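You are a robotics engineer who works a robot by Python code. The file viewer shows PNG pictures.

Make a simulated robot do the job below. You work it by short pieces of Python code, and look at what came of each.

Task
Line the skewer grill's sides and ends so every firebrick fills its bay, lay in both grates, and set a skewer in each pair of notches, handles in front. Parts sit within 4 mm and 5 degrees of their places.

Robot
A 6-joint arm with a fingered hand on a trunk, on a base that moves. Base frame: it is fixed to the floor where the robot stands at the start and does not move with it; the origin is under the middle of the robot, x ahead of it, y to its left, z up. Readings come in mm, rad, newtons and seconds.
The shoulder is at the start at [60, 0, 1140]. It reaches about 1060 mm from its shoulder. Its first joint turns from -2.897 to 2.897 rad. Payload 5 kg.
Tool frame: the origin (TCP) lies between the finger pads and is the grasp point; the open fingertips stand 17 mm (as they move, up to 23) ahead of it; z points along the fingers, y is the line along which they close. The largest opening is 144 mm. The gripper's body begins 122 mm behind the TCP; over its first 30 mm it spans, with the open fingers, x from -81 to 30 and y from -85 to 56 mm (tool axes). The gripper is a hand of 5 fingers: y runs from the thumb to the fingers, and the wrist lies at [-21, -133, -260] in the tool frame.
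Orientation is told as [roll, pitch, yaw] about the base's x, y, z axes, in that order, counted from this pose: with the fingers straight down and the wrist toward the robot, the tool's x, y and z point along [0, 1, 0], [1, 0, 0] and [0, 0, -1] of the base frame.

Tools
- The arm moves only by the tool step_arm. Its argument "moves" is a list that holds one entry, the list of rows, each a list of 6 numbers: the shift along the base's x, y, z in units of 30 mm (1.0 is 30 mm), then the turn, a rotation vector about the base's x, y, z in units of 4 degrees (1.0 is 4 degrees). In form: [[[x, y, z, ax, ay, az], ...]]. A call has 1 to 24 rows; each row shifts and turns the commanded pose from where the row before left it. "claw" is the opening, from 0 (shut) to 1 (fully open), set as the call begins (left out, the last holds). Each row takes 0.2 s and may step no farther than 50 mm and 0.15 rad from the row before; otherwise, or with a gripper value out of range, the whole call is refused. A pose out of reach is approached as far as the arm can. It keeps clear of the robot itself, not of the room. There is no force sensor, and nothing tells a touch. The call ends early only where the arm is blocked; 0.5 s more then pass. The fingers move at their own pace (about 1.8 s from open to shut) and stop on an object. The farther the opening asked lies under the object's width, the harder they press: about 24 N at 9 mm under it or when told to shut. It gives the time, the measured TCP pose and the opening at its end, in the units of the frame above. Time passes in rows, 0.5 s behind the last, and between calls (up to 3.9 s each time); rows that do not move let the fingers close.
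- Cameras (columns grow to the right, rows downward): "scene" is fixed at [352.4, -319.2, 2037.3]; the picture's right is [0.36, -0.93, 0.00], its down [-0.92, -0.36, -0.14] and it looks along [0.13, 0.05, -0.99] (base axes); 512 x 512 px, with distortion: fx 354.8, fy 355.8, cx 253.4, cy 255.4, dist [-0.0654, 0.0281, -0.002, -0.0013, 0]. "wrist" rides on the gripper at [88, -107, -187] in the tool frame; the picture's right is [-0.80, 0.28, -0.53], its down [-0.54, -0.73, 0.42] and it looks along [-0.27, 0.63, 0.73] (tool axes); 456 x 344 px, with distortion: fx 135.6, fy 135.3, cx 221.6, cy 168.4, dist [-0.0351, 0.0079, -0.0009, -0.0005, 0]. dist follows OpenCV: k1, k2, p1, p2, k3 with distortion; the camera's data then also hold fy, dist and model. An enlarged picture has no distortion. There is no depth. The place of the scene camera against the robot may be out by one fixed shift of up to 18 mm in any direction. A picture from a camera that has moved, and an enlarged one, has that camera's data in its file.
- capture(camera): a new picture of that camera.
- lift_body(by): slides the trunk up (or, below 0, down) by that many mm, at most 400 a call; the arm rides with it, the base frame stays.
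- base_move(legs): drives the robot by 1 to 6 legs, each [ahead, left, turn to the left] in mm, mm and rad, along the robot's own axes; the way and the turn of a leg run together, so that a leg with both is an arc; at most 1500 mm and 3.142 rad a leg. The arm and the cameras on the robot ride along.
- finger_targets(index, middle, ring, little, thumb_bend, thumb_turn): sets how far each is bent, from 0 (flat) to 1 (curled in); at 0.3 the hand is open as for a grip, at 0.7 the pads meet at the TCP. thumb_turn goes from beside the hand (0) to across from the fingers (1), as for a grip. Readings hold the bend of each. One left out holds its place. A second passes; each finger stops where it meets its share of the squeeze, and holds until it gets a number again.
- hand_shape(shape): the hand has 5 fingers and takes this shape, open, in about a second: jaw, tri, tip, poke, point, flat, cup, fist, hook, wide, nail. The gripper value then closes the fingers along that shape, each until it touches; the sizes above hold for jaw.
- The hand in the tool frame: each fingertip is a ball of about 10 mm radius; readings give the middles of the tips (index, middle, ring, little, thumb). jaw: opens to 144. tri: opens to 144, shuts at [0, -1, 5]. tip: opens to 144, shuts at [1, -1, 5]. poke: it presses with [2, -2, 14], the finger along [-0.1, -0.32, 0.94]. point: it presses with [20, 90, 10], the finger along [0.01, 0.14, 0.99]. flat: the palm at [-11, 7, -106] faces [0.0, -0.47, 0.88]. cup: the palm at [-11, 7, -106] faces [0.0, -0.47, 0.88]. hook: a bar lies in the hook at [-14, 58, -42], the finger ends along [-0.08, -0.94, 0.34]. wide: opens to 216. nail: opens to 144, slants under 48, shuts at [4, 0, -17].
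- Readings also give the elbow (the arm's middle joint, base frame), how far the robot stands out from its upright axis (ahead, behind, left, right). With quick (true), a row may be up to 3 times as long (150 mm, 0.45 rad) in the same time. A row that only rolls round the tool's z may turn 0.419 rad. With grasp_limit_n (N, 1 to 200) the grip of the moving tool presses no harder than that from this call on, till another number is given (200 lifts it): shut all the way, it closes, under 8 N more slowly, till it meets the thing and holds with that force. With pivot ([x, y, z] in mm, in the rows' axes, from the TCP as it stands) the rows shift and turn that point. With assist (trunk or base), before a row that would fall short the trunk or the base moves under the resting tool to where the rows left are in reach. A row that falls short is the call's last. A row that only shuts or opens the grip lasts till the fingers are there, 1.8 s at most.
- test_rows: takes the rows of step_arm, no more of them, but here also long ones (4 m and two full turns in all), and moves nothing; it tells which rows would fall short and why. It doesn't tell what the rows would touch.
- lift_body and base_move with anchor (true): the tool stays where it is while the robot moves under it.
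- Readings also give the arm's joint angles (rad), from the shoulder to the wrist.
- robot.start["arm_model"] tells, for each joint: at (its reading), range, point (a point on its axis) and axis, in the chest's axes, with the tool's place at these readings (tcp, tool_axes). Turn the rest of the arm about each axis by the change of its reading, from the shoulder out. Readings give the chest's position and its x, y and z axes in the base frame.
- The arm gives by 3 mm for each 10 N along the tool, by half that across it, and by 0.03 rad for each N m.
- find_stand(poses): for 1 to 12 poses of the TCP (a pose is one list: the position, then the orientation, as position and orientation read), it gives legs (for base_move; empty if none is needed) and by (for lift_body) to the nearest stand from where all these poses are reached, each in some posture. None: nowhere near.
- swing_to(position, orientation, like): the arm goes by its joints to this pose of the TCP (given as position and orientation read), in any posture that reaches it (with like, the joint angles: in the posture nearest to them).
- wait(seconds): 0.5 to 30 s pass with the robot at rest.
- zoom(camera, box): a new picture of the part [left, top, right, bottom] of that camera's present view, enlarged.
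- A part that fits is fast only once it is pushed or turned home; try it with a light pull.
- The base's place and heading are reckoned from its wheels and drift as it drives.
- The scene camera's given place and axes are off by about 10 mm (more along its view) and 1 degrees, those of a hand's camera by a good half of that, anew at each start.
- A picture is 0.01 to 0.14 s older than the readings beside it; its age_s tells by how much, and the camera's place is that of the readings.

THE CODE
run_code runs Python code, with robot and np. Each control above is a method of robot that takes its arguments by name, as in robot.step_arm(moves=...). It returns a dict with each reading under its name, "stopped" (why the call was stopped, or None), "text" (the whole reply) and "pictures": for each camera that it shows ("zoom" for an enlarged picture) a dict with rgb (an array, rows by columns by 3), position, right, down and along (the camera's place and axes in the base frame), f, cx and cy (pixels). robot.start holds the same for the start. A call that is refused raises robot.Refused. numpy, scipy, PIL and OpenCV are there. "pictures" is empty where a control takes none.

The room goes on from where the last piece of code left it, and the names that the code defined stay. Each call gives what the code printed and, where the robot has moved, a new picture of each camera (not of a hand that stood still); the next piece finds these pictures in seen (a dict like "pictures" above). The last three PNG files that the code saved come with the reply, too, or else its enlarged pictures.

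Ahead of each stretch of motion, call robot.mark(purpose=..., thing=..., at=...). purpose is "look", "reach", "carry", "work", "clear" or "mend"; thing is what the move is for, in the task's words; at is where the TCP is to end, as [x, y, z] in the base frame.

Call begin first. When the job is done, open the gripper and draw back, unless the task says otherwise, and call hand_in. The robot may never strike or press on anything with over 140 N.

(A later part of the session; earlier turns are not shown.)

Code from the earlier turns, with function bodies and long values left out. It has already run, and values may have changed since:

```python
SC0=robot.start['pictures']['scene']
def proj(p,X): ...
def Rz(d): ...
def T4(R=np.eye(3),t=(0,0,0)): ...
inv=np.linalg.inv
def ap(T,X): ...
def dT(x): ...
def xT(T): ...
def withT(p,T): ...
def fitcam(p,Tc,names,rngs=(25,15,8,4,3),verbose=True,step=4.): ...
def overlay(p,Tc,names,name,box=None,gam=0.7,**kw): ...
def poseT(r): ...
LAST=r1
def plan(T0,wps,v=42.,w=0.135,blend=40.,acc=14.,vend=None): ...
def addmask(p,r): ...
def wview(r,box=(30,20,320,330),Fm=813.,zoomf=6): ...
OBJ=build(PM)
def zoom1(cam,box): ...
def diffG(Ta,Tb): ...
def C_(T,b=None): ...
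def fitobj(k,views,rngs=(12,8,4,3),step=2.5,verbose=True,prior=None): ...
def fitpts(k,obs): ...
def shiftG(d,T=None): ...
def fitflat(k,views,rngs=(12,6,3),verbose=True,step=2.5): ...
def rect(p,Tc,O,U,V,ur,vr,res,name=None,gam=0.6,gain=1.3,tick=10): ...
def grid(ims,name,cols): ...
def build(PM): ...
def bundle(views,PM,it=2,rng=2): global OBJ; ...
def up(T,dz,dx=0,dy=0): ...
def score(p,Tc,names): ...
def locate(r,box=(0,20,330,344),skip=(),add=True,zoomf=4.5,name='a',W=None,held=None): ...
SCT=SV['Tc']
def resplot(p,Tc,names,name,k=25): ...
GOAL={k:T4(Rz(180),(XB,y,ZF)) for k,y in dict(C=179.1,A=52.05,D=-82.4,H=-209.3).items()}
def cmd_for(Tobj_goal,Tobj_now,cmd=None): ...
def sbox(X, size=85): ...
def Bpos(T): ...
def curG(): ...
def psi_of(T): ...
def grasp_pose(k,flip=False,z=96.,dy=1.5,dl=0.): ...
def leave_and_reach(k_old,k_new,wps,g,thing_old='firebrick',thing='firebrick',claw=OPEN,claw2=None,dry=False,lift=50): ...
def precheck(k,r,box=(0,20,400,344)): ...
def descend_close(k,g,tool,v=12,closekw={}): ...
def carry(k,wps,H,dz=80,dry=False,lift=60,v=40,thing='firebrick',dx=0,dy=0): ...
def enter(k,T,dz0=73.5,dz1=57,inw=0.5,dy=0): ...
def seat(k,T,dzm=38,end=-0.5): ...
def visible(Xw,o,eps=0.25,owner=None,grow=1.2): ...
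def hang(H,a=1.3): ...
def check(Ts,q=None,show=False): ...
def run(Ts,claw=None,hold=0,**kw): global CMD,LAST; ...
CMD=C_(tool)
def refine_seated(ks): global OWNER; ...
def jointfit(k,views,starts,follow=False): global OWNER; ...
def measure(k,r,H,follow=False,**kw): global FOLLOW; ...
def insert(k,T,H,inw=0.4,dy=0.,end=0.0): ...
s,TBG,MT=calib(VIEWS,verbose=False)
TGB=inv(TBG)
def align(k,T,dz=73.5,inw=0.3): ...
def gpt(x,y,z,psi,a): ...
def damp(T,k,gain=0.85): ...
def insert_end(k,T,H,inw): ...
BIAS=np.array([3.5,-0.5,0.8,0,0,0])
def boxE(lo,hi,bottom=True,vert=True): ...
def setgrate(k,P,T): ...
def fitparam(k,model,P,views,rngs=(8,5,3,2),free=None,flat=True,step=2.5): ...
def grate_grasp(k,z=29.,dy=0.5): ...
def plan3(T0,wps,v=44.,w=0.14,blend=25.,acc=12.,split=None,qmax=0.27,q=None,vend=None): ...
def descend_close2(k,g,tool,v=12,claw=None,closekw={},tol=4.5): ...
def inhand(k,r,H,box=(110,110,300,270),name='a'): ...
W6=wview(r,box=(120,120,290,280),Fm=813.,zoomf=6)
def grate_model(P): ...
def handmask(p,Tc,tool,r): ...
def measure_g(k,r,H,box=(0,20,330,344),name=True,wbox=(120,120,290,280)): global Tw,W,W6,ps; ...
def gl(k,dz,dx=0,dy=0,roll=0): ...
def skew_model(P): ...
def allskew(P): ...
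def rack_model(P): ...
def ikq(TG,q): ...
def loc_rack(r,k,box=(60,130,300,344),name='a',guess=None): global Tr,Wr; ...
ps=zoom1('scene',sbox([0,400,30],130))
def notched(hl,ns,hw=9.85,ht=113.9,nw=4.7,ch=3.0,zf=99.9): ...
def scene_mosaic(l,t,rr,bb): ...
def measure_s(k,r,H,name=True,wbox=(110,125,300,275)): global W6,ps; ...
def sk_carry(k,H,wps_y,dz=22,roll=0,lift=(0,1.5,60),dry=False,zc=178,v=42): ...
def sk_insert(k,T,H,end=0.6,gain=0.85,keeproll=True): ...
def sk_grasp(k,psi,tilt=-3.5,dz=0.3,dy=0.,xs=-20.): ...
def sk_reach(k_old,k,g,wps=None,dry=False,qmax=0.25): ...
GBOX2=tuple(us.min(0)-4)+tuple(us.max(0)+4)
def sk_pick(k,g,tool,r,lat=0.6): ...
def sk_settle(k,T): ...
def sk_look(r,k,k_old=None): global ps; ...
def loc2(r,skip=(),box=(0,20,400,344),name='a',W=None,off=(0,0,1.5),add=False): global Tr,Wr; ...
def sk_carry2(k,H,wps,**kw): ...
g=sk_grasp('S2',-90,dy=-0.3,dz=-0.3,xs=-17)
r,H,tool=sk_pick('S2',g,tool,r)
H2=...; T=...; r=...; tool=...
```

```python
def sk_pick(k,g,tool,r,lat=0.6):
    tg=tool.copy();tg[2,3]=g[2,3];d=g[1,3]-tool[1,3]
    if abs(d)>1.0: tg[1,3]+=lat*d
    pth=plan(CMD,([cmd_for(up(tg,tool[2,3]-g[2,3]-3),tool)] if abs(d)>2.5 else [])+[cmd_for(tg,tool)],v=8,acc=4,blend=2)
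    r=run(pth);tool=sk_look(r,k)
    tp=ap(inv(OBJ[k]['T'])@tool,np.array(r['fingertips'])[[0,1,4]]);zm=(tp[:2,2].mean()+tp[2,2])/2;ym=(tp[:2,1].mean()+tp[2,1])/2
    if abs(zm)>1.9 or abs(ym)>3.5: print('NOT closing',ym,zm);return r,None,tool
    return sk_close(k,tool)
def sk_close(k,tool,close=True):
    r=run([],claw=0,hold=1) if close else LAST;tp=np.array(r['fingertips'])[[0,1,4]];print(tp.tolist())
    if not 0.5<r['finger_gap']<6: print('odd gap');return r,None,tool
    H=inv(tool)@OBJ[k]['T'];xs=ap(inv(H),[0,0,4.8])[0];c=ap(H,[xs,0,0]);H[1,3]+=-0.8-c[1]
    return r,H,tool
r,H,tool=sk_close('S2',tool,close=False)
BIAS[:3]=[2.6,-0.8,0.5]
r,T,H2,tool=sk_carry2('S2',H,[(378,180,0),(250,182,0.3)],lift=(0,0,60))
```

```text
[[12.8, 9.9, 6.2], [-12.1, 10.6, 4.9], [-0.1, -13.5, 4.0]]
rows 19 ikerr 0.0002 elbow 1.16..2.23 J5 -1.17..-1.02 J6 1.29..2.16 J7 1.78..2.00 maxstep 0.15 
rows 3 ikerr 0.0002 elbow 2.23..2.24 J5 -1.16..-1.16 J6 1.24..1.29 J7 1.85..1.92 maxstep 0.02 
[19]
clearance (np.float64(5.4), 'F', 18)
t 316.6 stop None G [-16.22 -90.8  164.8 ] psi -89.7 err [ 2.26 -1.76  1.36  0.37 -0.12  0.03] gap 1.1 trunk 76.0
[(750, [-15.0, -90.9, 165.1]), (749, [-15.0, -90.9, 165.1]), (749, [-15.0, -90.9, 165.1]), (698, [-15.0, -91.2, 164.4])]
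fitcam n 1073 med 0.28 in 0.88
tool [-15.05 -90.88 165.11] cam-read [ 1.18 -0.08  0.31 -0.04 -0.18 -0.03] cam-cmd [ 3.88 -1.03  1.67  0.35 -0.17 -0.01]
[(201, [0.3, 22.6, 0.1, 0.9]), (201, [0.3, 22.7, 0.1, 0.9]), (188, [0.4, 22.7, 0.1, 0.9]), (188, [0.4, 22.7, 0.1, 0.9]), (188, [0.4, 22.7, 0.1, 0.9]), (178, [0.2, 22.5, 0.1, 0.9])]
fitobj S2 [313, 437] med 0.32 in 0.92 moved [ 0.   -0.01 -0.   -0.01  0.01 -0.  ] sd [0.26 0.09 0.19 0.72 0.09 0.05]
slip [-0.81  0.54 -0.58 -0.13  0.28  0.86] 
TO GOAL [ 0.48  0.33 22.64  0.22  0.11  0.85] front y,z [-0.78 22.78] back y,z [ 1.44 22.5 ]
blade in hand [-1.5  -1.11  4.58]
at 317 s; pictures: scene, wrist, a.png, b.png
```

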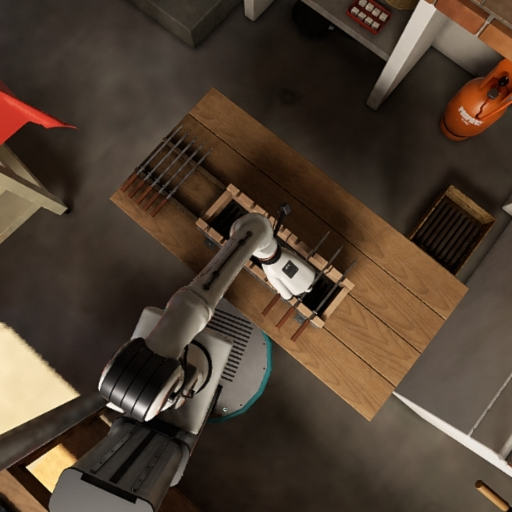

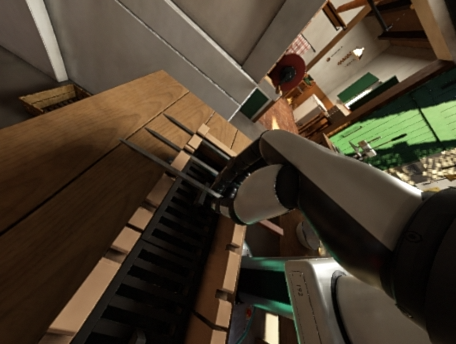

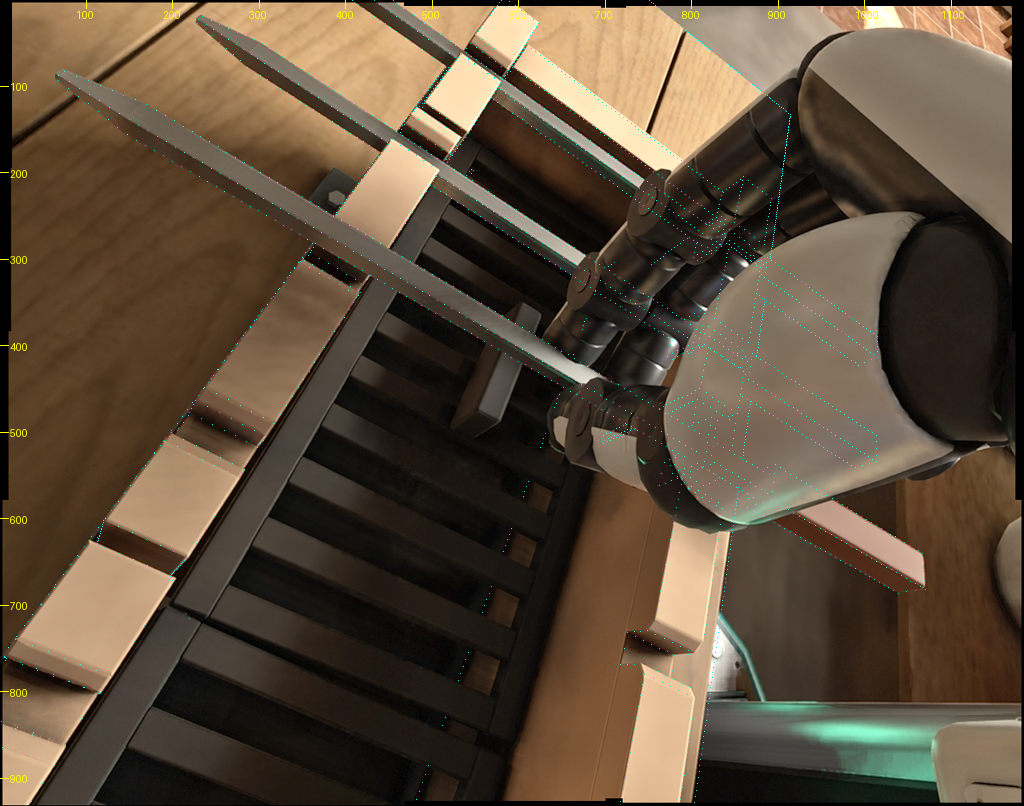

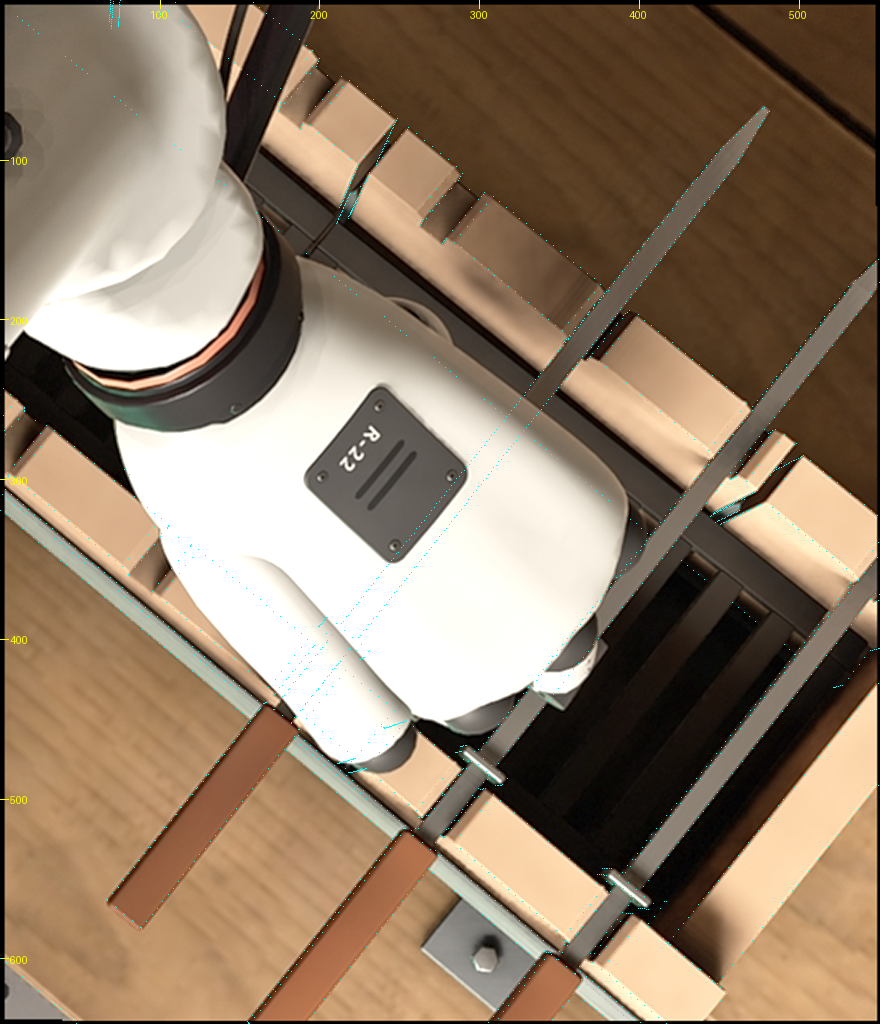

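```python
H=H2;Tn=T.copy();Tn[1,3]+=0.5
r,T,H2,tool=sk_insert('S2',Tn,H,end=-0.3)
```

```text
rows 7 ikerr 0.0001 elbow 2.21..2.23 J5 -1.16..-1.15 J6 1.26..1.30 J7 1.84..1.93 maxstep 0.02 
t 318.3 stop None G [-16.4  -92.53 141.2 ] psi -90.3 err [ 2.06 -3.08  0.74  0.26 -0.09  0.32] gap 1.1 trunk 76.0
[(722, [-15.7, -91.8, 141.8]), (722, [-15.7, -91.8, 141.8]), (721, [-15.7, -91.8, 141.8]), (648, [-15.7, -92.3, 141.1])]
fitcam n 1024 med 0.25 in 0.88
tool [-15.74 -91.79 141.83] cam-read [ 0.66  0.74  0.63  0.02 -0.13  0.  ] cam-cmd [ 3.6  -1.51  1.37  0.29 -0.13  0.32]
[(210, [-0.7, -0.0, 0.1, 0.0]), (210, [-0.7, -0.0, 0.1, 0.0]), (210, [-0.7, -0.0, 0.1, 0.0]), (210, [-0.7, -0.0, 0.1, 0.0]), (210, [-0.7, -0.0, 0.1, 0.0]), (210, [-0.7, -0.0, 0.1, 0.0])]
fitobj S2 [312, 440] med 0.21 in 0.9 moved [ 0.02 -0.   -0.01  0.06  0.    0.  ] sd [0.25 0.07 0.17 0.62 0.08 0.03]
slip [ 0.09 -0.02  0.59 -0.58  0.04 -0.32] 
TO GOAL [-0.11 -0.74 -0.03 -0.42  0.08  0.01] front y,z [-0.74  0.08] back y,z [-0.73 -0.14]
at 318 s; pictures: scene, wrist, a.png, b.png
```

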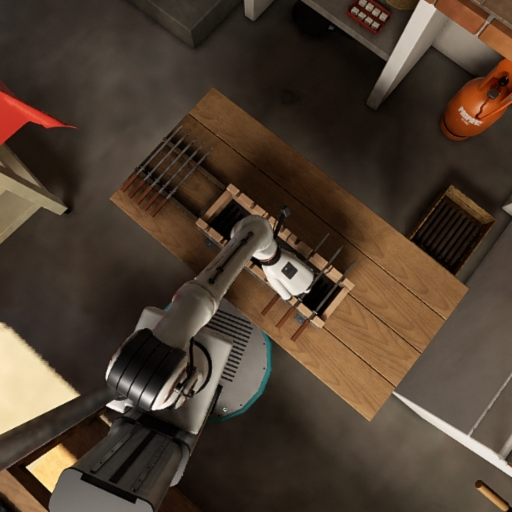

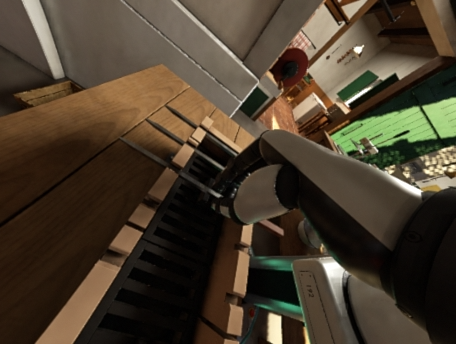

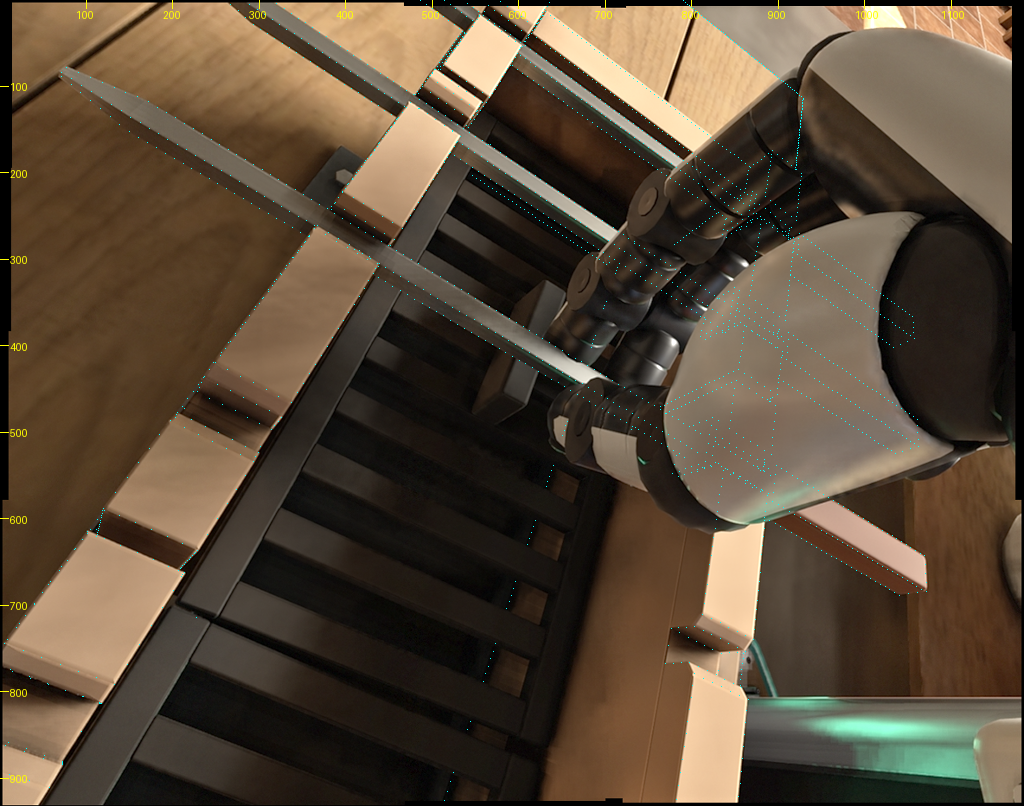

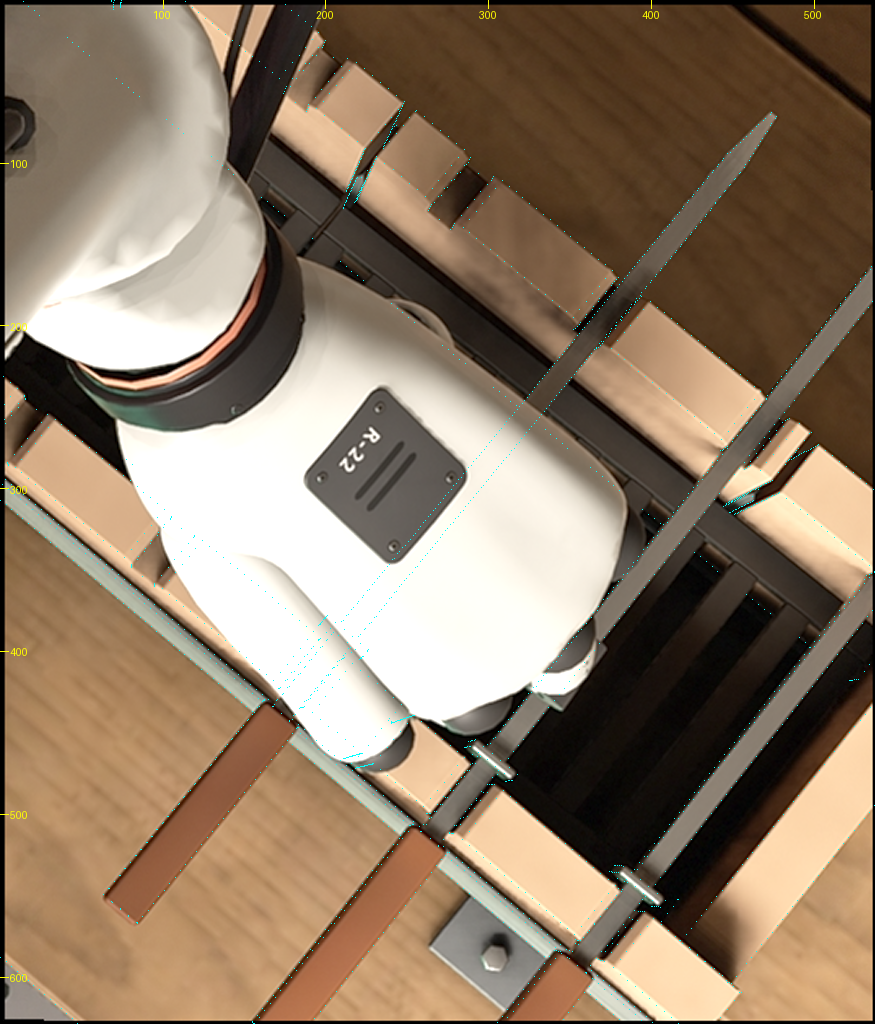

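```python
BIAS[:3]=[1.9,-1.6,2.4]
g=sk_grasp('S3',-90,dy=-0.3,dz=-0.3,xs=-17)
r,tool=sk_reach('S2','S3',g)
g=sk_grasp('S3',-90,dy=-0.3,dz=-0.3,xs=-17);d=diffG(tool,g);print(d);H=None
if np.abs(d[:2]).max()<4 and abs(d[2]-22)<5:
    r,H,tool=sk_pick('S3',g,tool,r)
if H is not None:
    BIAS[:3]=[3.3,-1.0,1.4]
    r,T,H2,tool=sk_carry2('S3',H,[(405,180,0),(280,182,0.3)],lift=(0,0,60))
```

```text
rows 21 ikerr 0.0002 elbow 1.00..2.23 J5 -1.16..-1.08 J6 1.25..2.17 J7 1.81..1.92 maxstep 0.14 
rows 3 ikerr 0.0002 elbow 0.99..1.00 J5 -1.09..-1.07 J6 2.04..2.08 J7 1.90..1.93 maxstep 0.02 
[4, 17]
t 320.7 stop None G [-15.91 -86.06 180.2 ] psi -90.3 err [ 2.83 -1.92 -1.14  0.26 -0.1   0.31] gap 10.6 trunk 76.0
t 324.6 stop None G [ -6.26 422.32  51.89] psi -90.0 err [ 2.81  0.45 -1.8   0.1  -0.15 -0.04] gap 10.6 trunk 76.0
[[11.6, 15.9, 5.3], [-12.7, 16.9, 5.6], [-35.4, -9.2, -78.9], [-50.5, -11.2, -87.9], [0.0, -16.5, 4.0]]
fitflat S3 [248] med 0.13 in 0.92 moved [-0.12 -0.13 -0.05] at [ 10.   420.09  29.55   0.     0.     0.  ]
fitflat S4 [237] med 0.12 in 0.92 moved [ 0.33 -0.2  -0.05] at [ 10.03 455.98  29.55   0.     0.    -0.01]
fitflat S2 [471] med 0.32 in 0.94 moved [-0.25 -0.91  0.1 ] at [ -0.25 -90.96 137.8    0.     0.     0.22]
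placed [-0.25 -0.91  0.    0.    0.    0.1 ]
[(1680, [-6.6, 419.6, 53.9]), (1665, [-6.6, 419.6, 54.0]), (1549, [-6.7, 419.3, 52.7]), (1494, [-6.6, 420.5, 52.6])]
fitcam n 3185 med 0.52 in 0.79
tool [ -6.6  419.61  53.99] cam-read [-0.33 -2.71  2.1   0.11 -0.15  0.15] cam-cmd [ 2.18 -1.38  0.3   0.26 -0.26  0.12]
fitflat S3 [225, 248] med 0.32 in 0.93 moved [0.02 0.15 0.05] at [ 10.02 420.24  29.55   0.     0.     0.05]
fitflat S4 [334, 237] med 0.33 in 0.95 moved [0.04 0.15 0.05] at [ 10.07 456.13  29.55   0.     0.     0.03]
tips in skewer frame [[-5.0, -16.8, 20.1], [-29.3, -17.8, 19.8], [-16.6, 15.6, 19.5]]
[ 0.39  0.19 19.9   0.26 -0.26  0.12]
t 326.4 stop None G [ -7.15 419.61  34.29] psi -89.9 err [ 1.09 -1.83  0.5   0.26 -0.02  0.07] gap 10.6 trunk 76.0
fitflat S3 [245] med 0.13 in 0.92 moved [-0.01 -0.15 -0.05] at [ 10.01 420.09  29.55   0.     0.     0.  ]
fitflat S4 [240] med 0.11 in 0.93 moved [-0.04 -0.15 -0.05] at [ 10.03 455.98  29.55   0.     0.    -0.01]
[(1534, [-6.6, 417.5, 36.6]), (1408, [-6.7, 417.7, 37.5]), (1333, [-6.6, 416.5, 35.1]), (1294, [-6.6, 418.4, 35.1])]
fitcam n 2915 med 0.52 in 0.79
tool [ -6.62 417.46  36.69] cam-read [ 0.53 -2.14  2.4   0.15 -0.36  0.11] cam-cmd [ 2.16 -3.53  2.9   0.41 -0.29  0.18]
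fitflat S3 [220, 246] med 0.31 in 0.93 moved [0.   0.11 0.04] at [ 10.01 420.2   29.55   0.     0.     0.04]
fitflat S4 [300, 239] med 0.3 in 0.95 moved [0.04 0.14 0.04] at [ 10.07 456.12  29.55   0.     0.     0.03]
tips in skewer frame [[-5.0, -18.8, 2.8], [-29.2, -19.9, 2.4], [-16.7, 13.5, 2.3]]
NOT closing -2.9323478502414364 2.4135529022896245
at 326 s; pictures: scene, wrist, a.png, b.png
```

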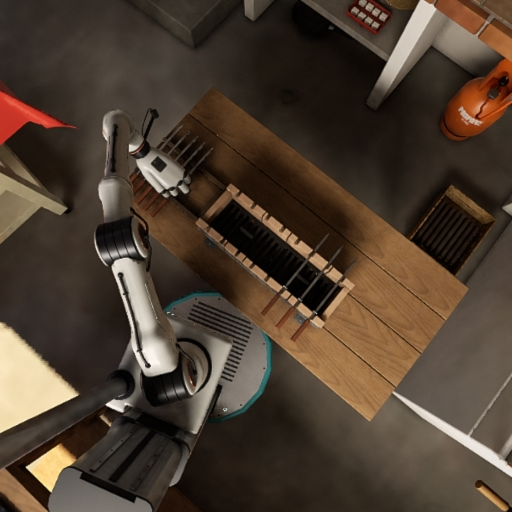

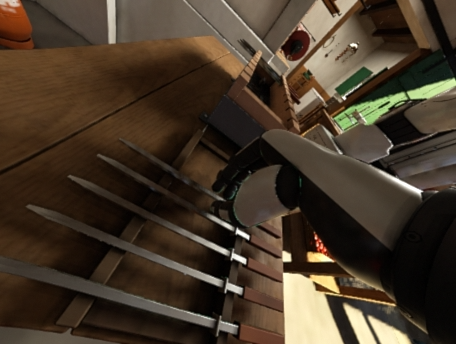

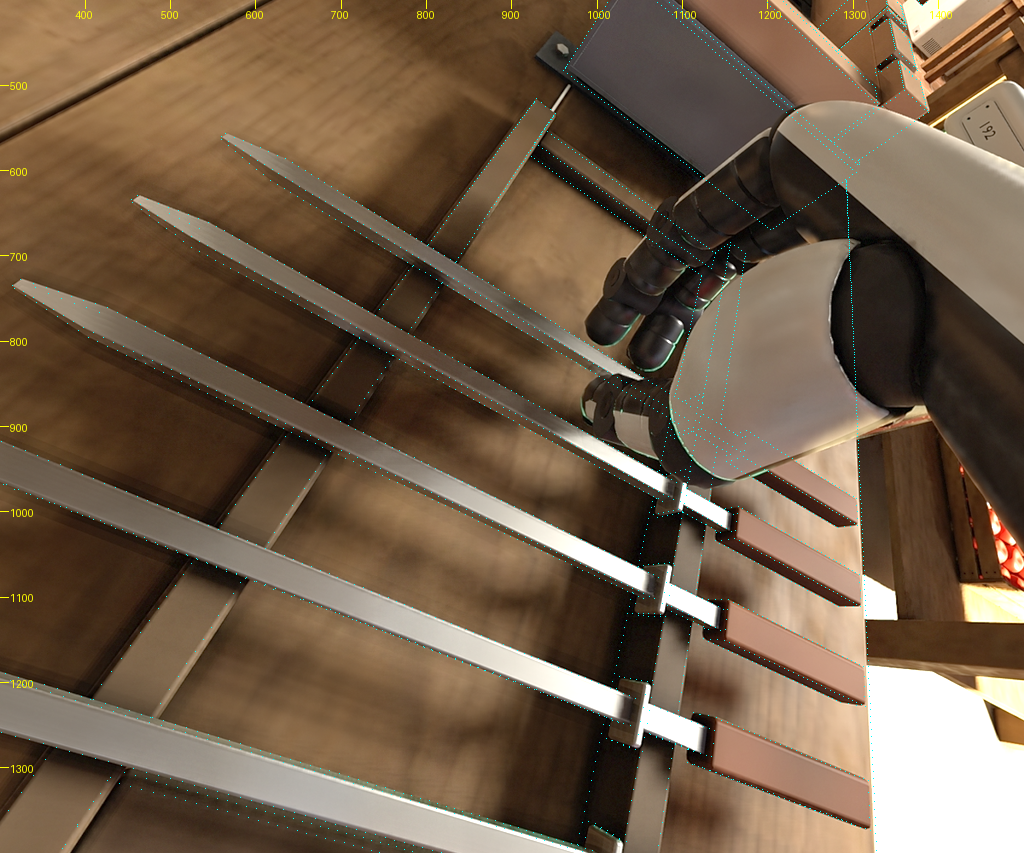

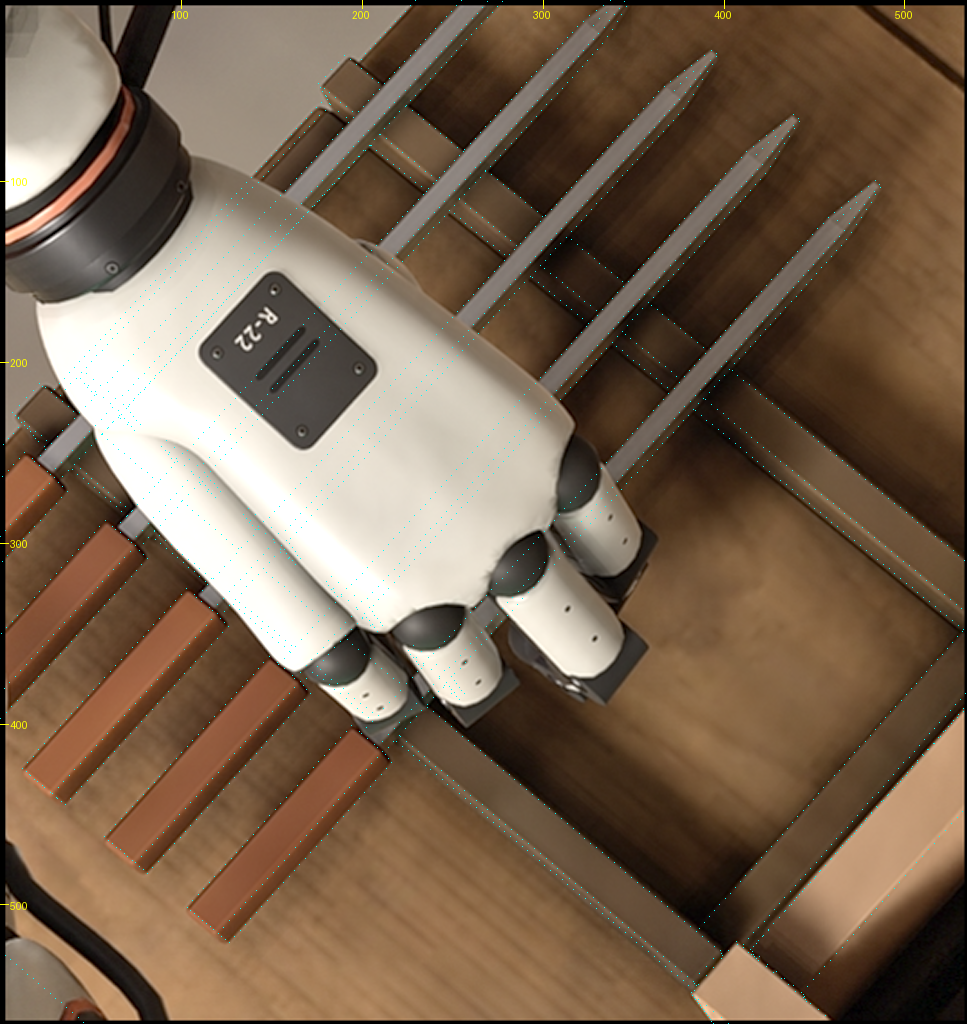

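```python
r=run([shiftG((0,1.5,-2.7))])
tool=sk_look(r,'S3');tp=ap(inv(OBJ['S3']['T'])@tool,np.array(r['fingertips'])[[0,1,4]]);H=None
if abs(tp[:,2].mean())<1.9:
    r,H,tool=sk_close('S3',tool)
if H is not None:
    BIAS[:3]=[3.3,-1.0,1.4]
    r,T,H2,tool=sk_carry2('S3',H,[(405,180,0),(280,182,0.3)],lift=(0,0,60))
```

```text
t 327.1 stop None G [ -6.57 420.97  31.19] psi -89.9 err [ 1.61 -2.15  0.11  0.1  -0.15  0.08] gap 10.6 trunk 76.0
fitflat S3 [248] med 0.13 in 0.91 moved [-0.01 -0.13 -0.03] at [ 10.   420.07  29.55   0.     0.     0.  ]
fitflat S4 [239] med 0.14 in 0.91 moved [-0.07 -0.16 -0.03] at [ 10.   455.96  29.55   0.     0.    -0.  ]
[(1532, [-7.5, 418.9, 33.7]), (1476, [-7.5, 418.8, 33.5]), (1409, [-7.5, 418.2, 32.5]), (1386, [-7.5, 419.1, 34.3])]
fitcam n 2755 med 0.47 in 0.79
tool [ -7.51 418.86  33.76] cam-read [-0.94 -2.11  2.57  0.13 -0.01  0.07] cam-cmd [ 1.27 -3.63  2.68  0.28 -0.11  0.15]
fitflat S3 [212, 250] med 0.32 in 0.94 moved [-0.04  0.08  0.05] at [  9.96 420.15  29.55   0.     0.     0.05]
fitflat S4 [290, 239] med 0.3 in 0.95 moved [0.04 0.09 0.07] at [ 10.03 456.05  29.55   0.     0.     0.06]
tips in skewer frame [[-5.8, -17.4, -0.2], [-30.1, -18.5, -0.5], [-17.5, 15.0, -0.7]]
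t 328.0 stop None G [ -6.09 420.82  30.79] psi -89.9 err [ 2.01 -2.45 -0.29  0.23  0.05  0.06] gap 0.6 trunk 76.0
[[12.6, 11.0, 6.2], [-12.3, 10.6, 5.8], [-0.7, -13.7, 3.7]]
rows 18 ikerr 0.0002 elbow 0.98..2.18 J5 -1.22..-1.07 J6 1.39..2.27 J7 1.73..1.93 maxstep 0.17 
rows 3 ikerr 0.0000 elbow 2.18..2.20 J5 -1.12..-1.12 J6 1.34..1.39 J7 1.90..1.95 maxstep 0.02 
[18]
clearance (np.float64(5.7), 'F', 17)
t 332.7 stop None G [-20.55 -29.54 164.33] psi -89.7 err [ 0.21 -0.05  1.76  0.24 -0.31  0.03] gap 0.3 trunk 76.0
[(916, [-20.0, -29.7, 164.1]), (915, [-20.0, -29.8, 164.1]), (915, [-20.0, -29.8, 164.1]), (907, [-20.0, -29.8, 164.0])]
fitcam n 1342 med 0.3 in 0.87
tool [-20.02 -29.75 164.05] cam-read [ 0.53 -0.21 -0.28  0.03 -0.11  0.1 ] cam-cmd [ 0.75 -0.19  1.47  0.36 -0.33  0.13]
[(167, [2.4, 28.7, -0.2, 4.3]), (164, [2.3, 28.5, -0.3, 4.3]), (164, [2.3, 28.5, -0.3, 4.3]), (158, [2.2, 32.5, -0.2, 4.3]), (147, [2.5, 28.5, -2.1, 4.2]), (140, [2.5, 26.6, -1.4, 4.3])]
fitobj S3 [106, 495] med 0.19 in 0.9 moved [-0.    0.01  0.   -0.01 -0.01 -0.  ] sd [0.26 0.08 0.21 0.93 0.12 0.04]
slip [-0.94  1.59  6.55  1.17  0.16  4.14] 
TO GOAL [-3.51  2.42 28.73  1.51 -0.18  4.28] front y,z [-3.11 28.42] back y,z [ 7.96 29.04]
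blade in hand [-0.42 -0.79 -2.46]
at 333 s; pictures: scene, wrist, a.png, b.png
```

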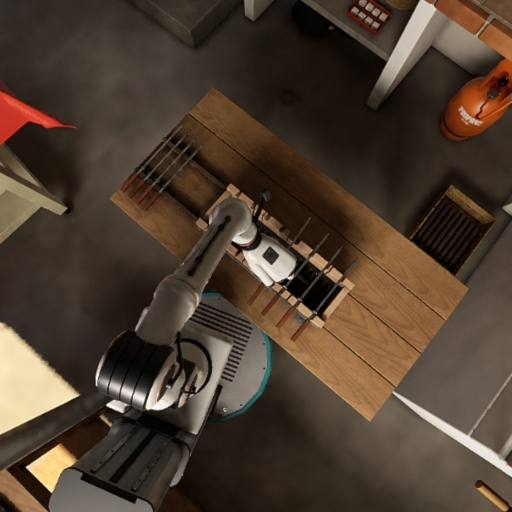

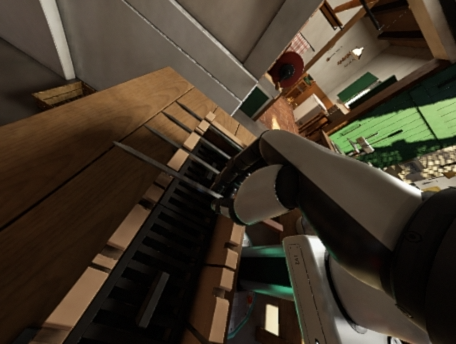

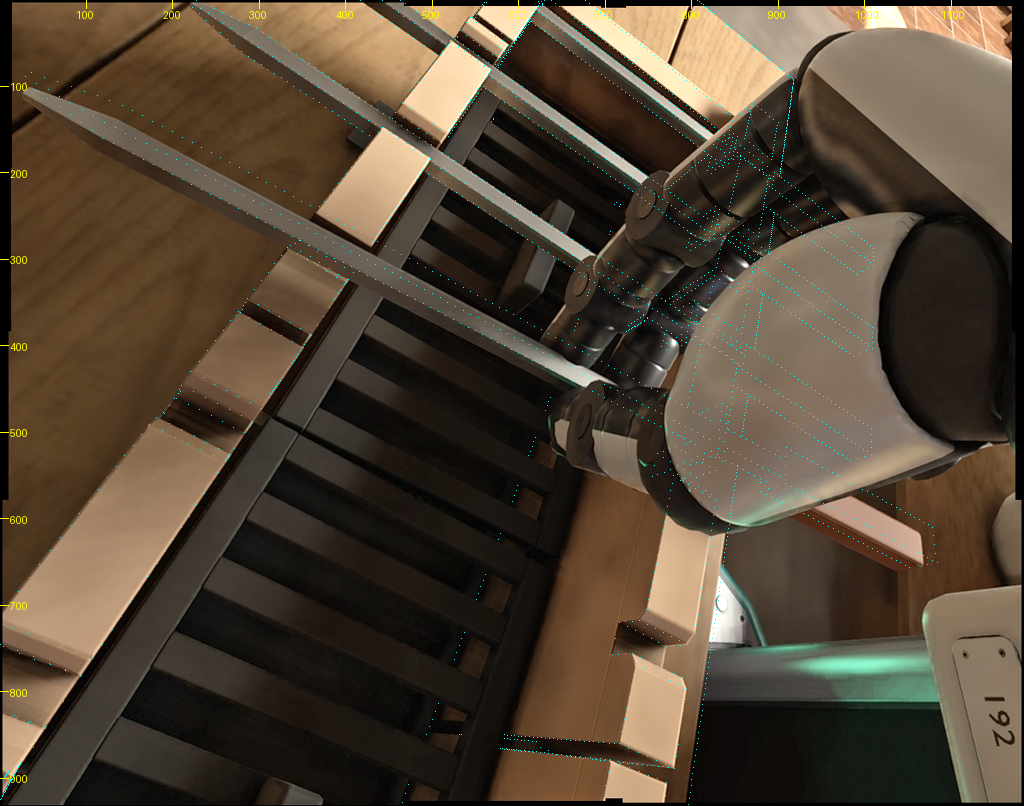

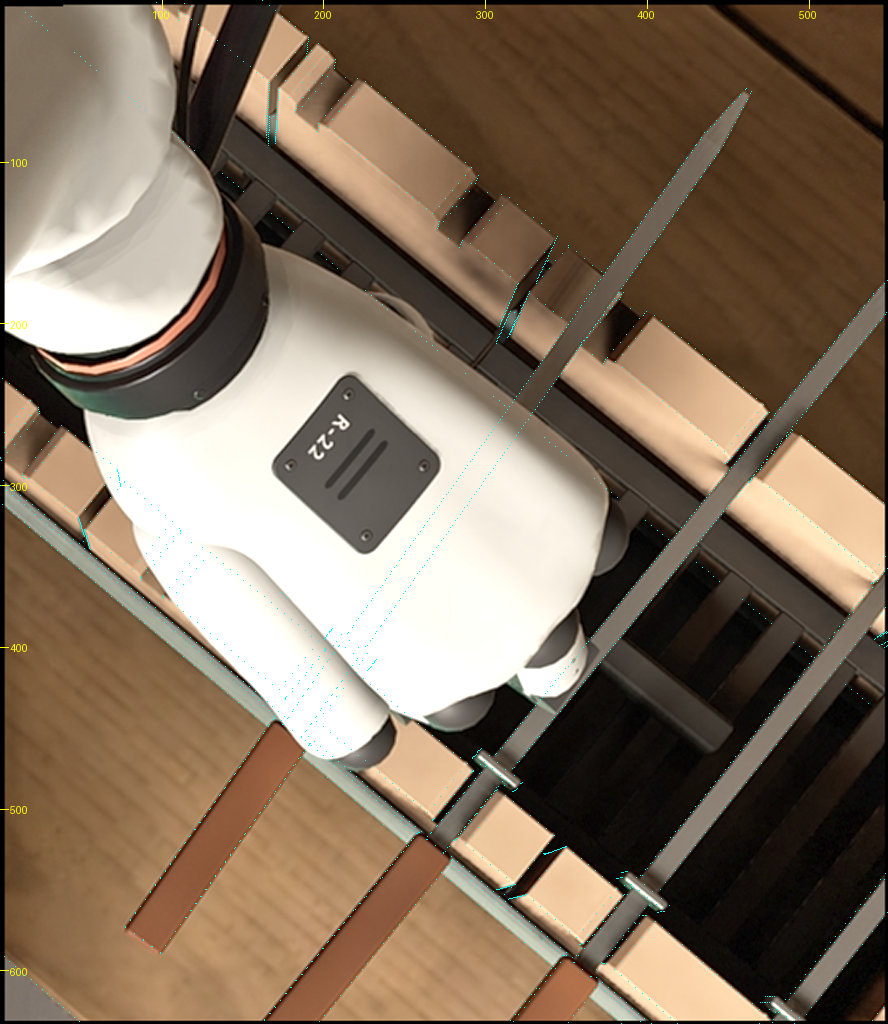

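```python
def fit_s(k,T0,vs,xs=-17):
    piv=T4(np.eye(3),(xs,0,0));R=lambda T,x:T@piv@dT(np.array(x,float))@inv(piv);cand=[]
    for a in(0,2,-2,4,-4):
        OBJ[k]['T']=R(T0,[0,0,0,0,0,a]);fitflat(k,[vs[1]],rngs=(10,6,3,2),verbose=False);cand.append((score(*vs[1],[k]),OBJ[k]['T'].copy()))
    T1=max(cand,key=lambda a:a[0])[1];best=[]
    def tr(T,rn): OBJ[k]['T']=T;fitobj(k,vs,rngs=rn,verbose=False,step=2.5);best.append((sum(score(p,Tc,[k]) for p,Tc in vs),OBJ[k]['T'].copy()))
    for x,rn in[([0]*6,(4,3,2)),([0]*6,(10,6,3,2)),([0,0,0,0,1.5,0],(6,4,3,2)),([0,0,0,0,-1.5,0],(6,4,3,2)),([0,0,0,0,-3,0],(6,4,3,2)),([0,0,0,0,3,0],(6,4,3,2)),([0,0,-2.5,0,0,0],(6,4,3,2))]: tr(R(T1,x),rn)
    for it in range(2):
        s0,Tb=max(best,key=lambda a:a[0])
        for x in([0,0,2.,0,0,0],[0,0,-2.,0,0,0],[0,0,0,0,.8,0],[0,0,0,0,-.8,0]): tr(R(Tb,x),(5,3,2))
        if max(b[0] for b in best)<s0+3: break
    best.sort(key=lambda a:-a[0]);print([(round(s),diffG(T,GOAL[k])[[1,2,4,5]].round(1).tolist()) for s,T in best[:12:2]])
    OBJ[k]['T']=best[0][1];return fitobj(k,vs,rngs=(2,1.5),step=1.5).copy()
def measure_s(k,r,H,name=True,wbox=(100,120,300,280),tool=None):
    global W6,ps
    OBJ[k]['T']=up(TGB@poseT(r),1.)@H
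    if tool is None: tool=loc2(r,skip=[k],name=None,box=(0,20,340,344),off=(0.5,0,1))
    W6=wview(r,box=wbox,Fm=813.,zoomf=6);T0=tool@H
    c=withT(SC0,SCT);us=proj(c,ap(T0,[[-175,0,0],[165,0,0]]));l,t=us.min(0)-10;rr,bb=us.max(0)+10;ps=scene_mosaic(l,t,rr,bb);handmask(ps,SCT,tool,r)
    T=fit_s(k,T0,[(W6,Tr),(ps,SCT)]);H2=inv(tool)@T;d=diffG(T,GOAL[k])
    e=ap(inv(GOAL[k])@T,[[-74.3,0,0],[74.3,0,0]])
    print('slip',xT(inv(H)@H2),'\nTO GOAL',d,'front y,z',e[0,1:],'back y,z',e[1,1:])
    if name: overlay(W6,Tr,[n for n in OBJ if n not in('GL','GR')],'a',gain=1.3);overlay(ps,SCT,[n for n in OBJ if n not in('GL','GR')],'b',gain=1.3)
    return T,H2,tool
T,H2,tool=measure_s('S3',r,H,tool=tool);print(ap(H2,[-17,0,0]),r['fingertips'])
```

```text
[(210, [2.6, 21.5, -0.4, 4.3]), (210, [2.6, 21.5, -0.4, 4.3]), (210, [2.6, 21.5, -0.4, 4.3]), (209, [2.4, 21.2, -0.6, 4.4]), (209, [2.4, 21.2, -0.6, 4.4]), (129, [2.4, 24.5, 3.5, 4.4])]
fitobj S3 [286, 494] med 0.21 in 0.83 moved [-0.    0.    0.   -0.01 -0.    0.  ] sd [0.32 0.08 0.17 0.67 0.09 0.04]
slip [-0.94  1.73 -0.67  0.65 -0.03  4.12] 
TO GOAL [-3.47  2.6  21.51  0.99 -0.36  4.25] front y,z [-2.9  20.99] back y,z [ 8.12 22.03]
[-0.43 -1.35  4.79] [[13.3, 8.3, 6.2], [-13.2, 11.1, 5.8], [-35.6, -5.5, -93.6], [-52.6, -7.2, -99.9], [-1.1, -13.2, 4.6]]
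at 333 s; pictures: a.png, b.png
```

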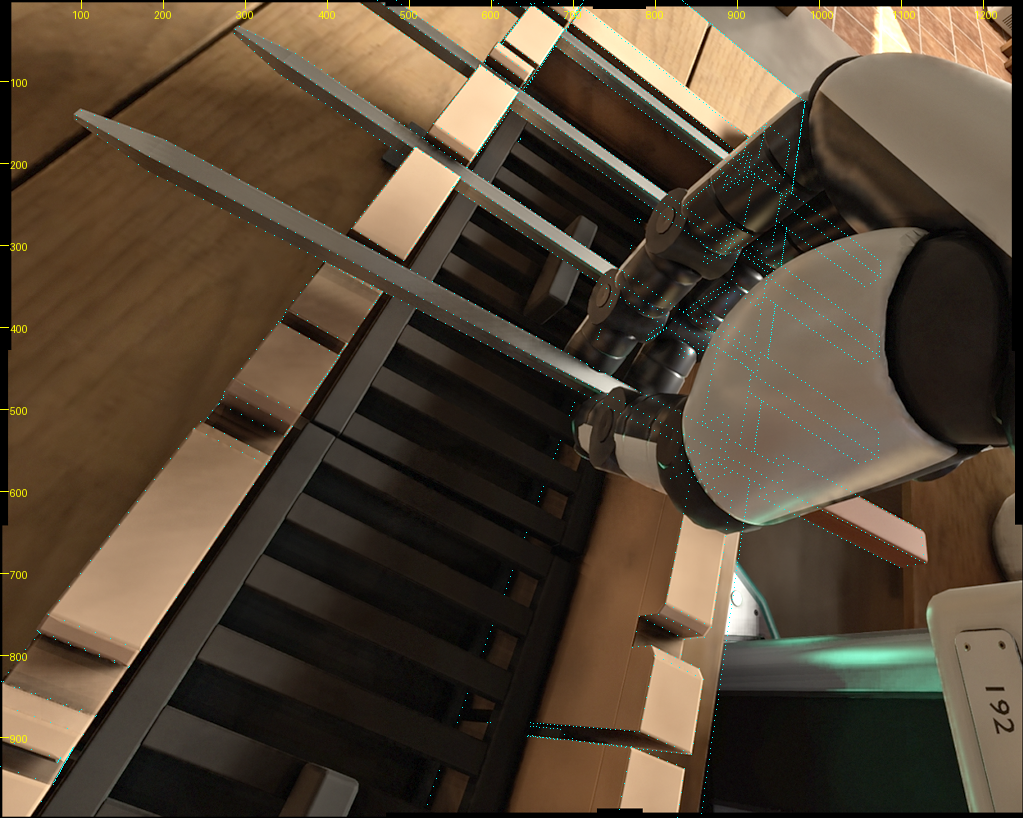

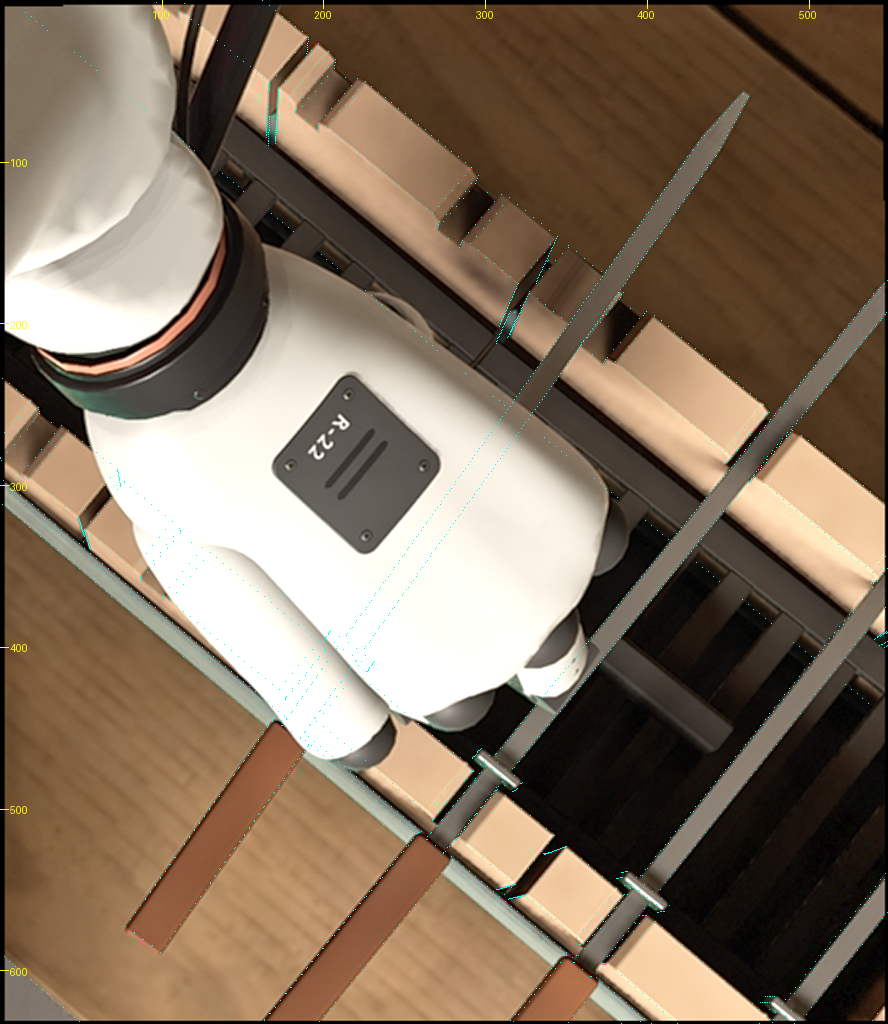

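```python
def sk_align(k,T,H,gain=0.85):
    d=diffG(T,GOAL[k]);G=GOAL[k]@dT([0,0,0,np.clip(d[3],-2,2),0,0])
    r=run(plan3(CMD,[cmd_for(up(G,18),damp(T,k,gain))],v=4.5,w=0.025,acc=2,blend=2)[0]);return (r,)+measure_s(k,r,H)
def sk_place(k,T,H,end=-0.2):
    d=diffG(T,GOAL[k])
    if abs(d[5])>2.5 or abs(d[4])>2.5 or np.abs(d[:2]).max()>4:
        r,T,H,tool=sk_align(k,T,H);d=diffG(T,GOAL[k])
        if abs(d[5])>2.5 or abs(d[4])>2.5 or np.abs(d[:2]).max()>4: print('NOT inserting');return r,T,H,tool
    return sk_insert(k,T,H,end=end)
H=H2
r,T,H2,tool=sk_place('S3',T,H)
```

```text
t 334.0 stop None G [-14.85 -31.72 158.62] psi -93.7 err [ 2.46 -2.18 -0.57  0.61 -0.31  0.3 ] gap 0.3 trunk 76.0
[(966, [-15.5, -31.4, 159.7]), (965, [-15.5, -31.4, 159.7]), (964, [-15.5, -31.4, 159.7]), (964, [-15.5, -31.4, 159.7])]
fitcam n 1453 med 0.31 in 0.85
tool [-15.47 -31.44 159.72] cam-read [-0.62  0.28  1.09 -0.09 -0.23  0.  ] cam-cmd [ 2.41 -1.    0.52  0.58 -0.32  0.3 ]
[(213, [-0.2, 17.6, 0.1, -1.1]), (213, [-0.2, 17.6, 0.1, -1.1]), (211, [0.1, 17.9, 0.3, -1.2]), (211, [0.1, 17.9, 0.3, -1.2]), (211, [0.1, 17.9, 0.3, -1.2]), (137, [-0.2, 19.7, 3.8, -1.0])]
fitobj S3 [292, 497] med 0.21 in 0.84 moved [-0.03  0.    0.01 -0.03  0.   -0.  ] sd [0.28 0.07 0.17 0.65 0.09 0.04]
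slip [-0.15  0.09  0.5   0.23  0.02 -1.23] 
TO GOAL [ 1.02 -0.17 17.56  1.47  0.06 -1.06] front y,z [ 1.21 17.65] back y,z [-1.54 17.47]
rows 6 ikerr 0.0001 elbow 2.13..2.16 J5 -1.11..-1.10 J6 1.38..1.43 J7 1.91..1.96 maxstep 0.01 
t 335.6 stop None G [-14.5  -30.   141.92] psi -92.9 err [ 4.23 -0.75  0.52  0.51 -0.24 -0.01] gap 0.4 trunk 76.0
[(940, [-15.4, -31.6, 142.3]), (938, [-15.4, -31.6, 142.3]), (938, [-15.4, -31.6, 142.3]), (937, [-15.4, -31.6, 142.3])]
fitcam n 1408 med 0.31 in 0.87
tool [-15.41 -31.64 142.28] cam-read [-0.92 -1.64  0.36 -0.01 -0.15  0.09] cam-cmd [ 3.33 -1.    0.88  0.55 -0.21  0.08]
[(217, [-0.0, 0.2, 0.1, 0.1]), (217, [-0.0, 0.2, 0.1, 0.1]), (217, [-0.0, 0.2, 0.1, 0.1]), (217, [-0.0, 0.2, 0.1, 0.1]), (217, [-0.0, 0.2, 0.1, 0.1]), (135, [-0.1, 2.1, 3.8, 0.1])]
fitobj S3 [271, 498] med 0.17 in 0.86 moved [-0.   -0.   -0.    0.11  0.01 -0.  ] sd [0.24 0.07 0.14 0.65 0.07 0.03]
slip [-0.97  0.13  0.1  -0.05  0.03  0.28] 
TO GOAL [ 0.09 -0.    0.23  1.38  0.13  0.06] front y,z [-0.08  0.39] back y,z [0.07 0.06]
at 336 s; pictures: scene, wrist, a.png, b.png
```

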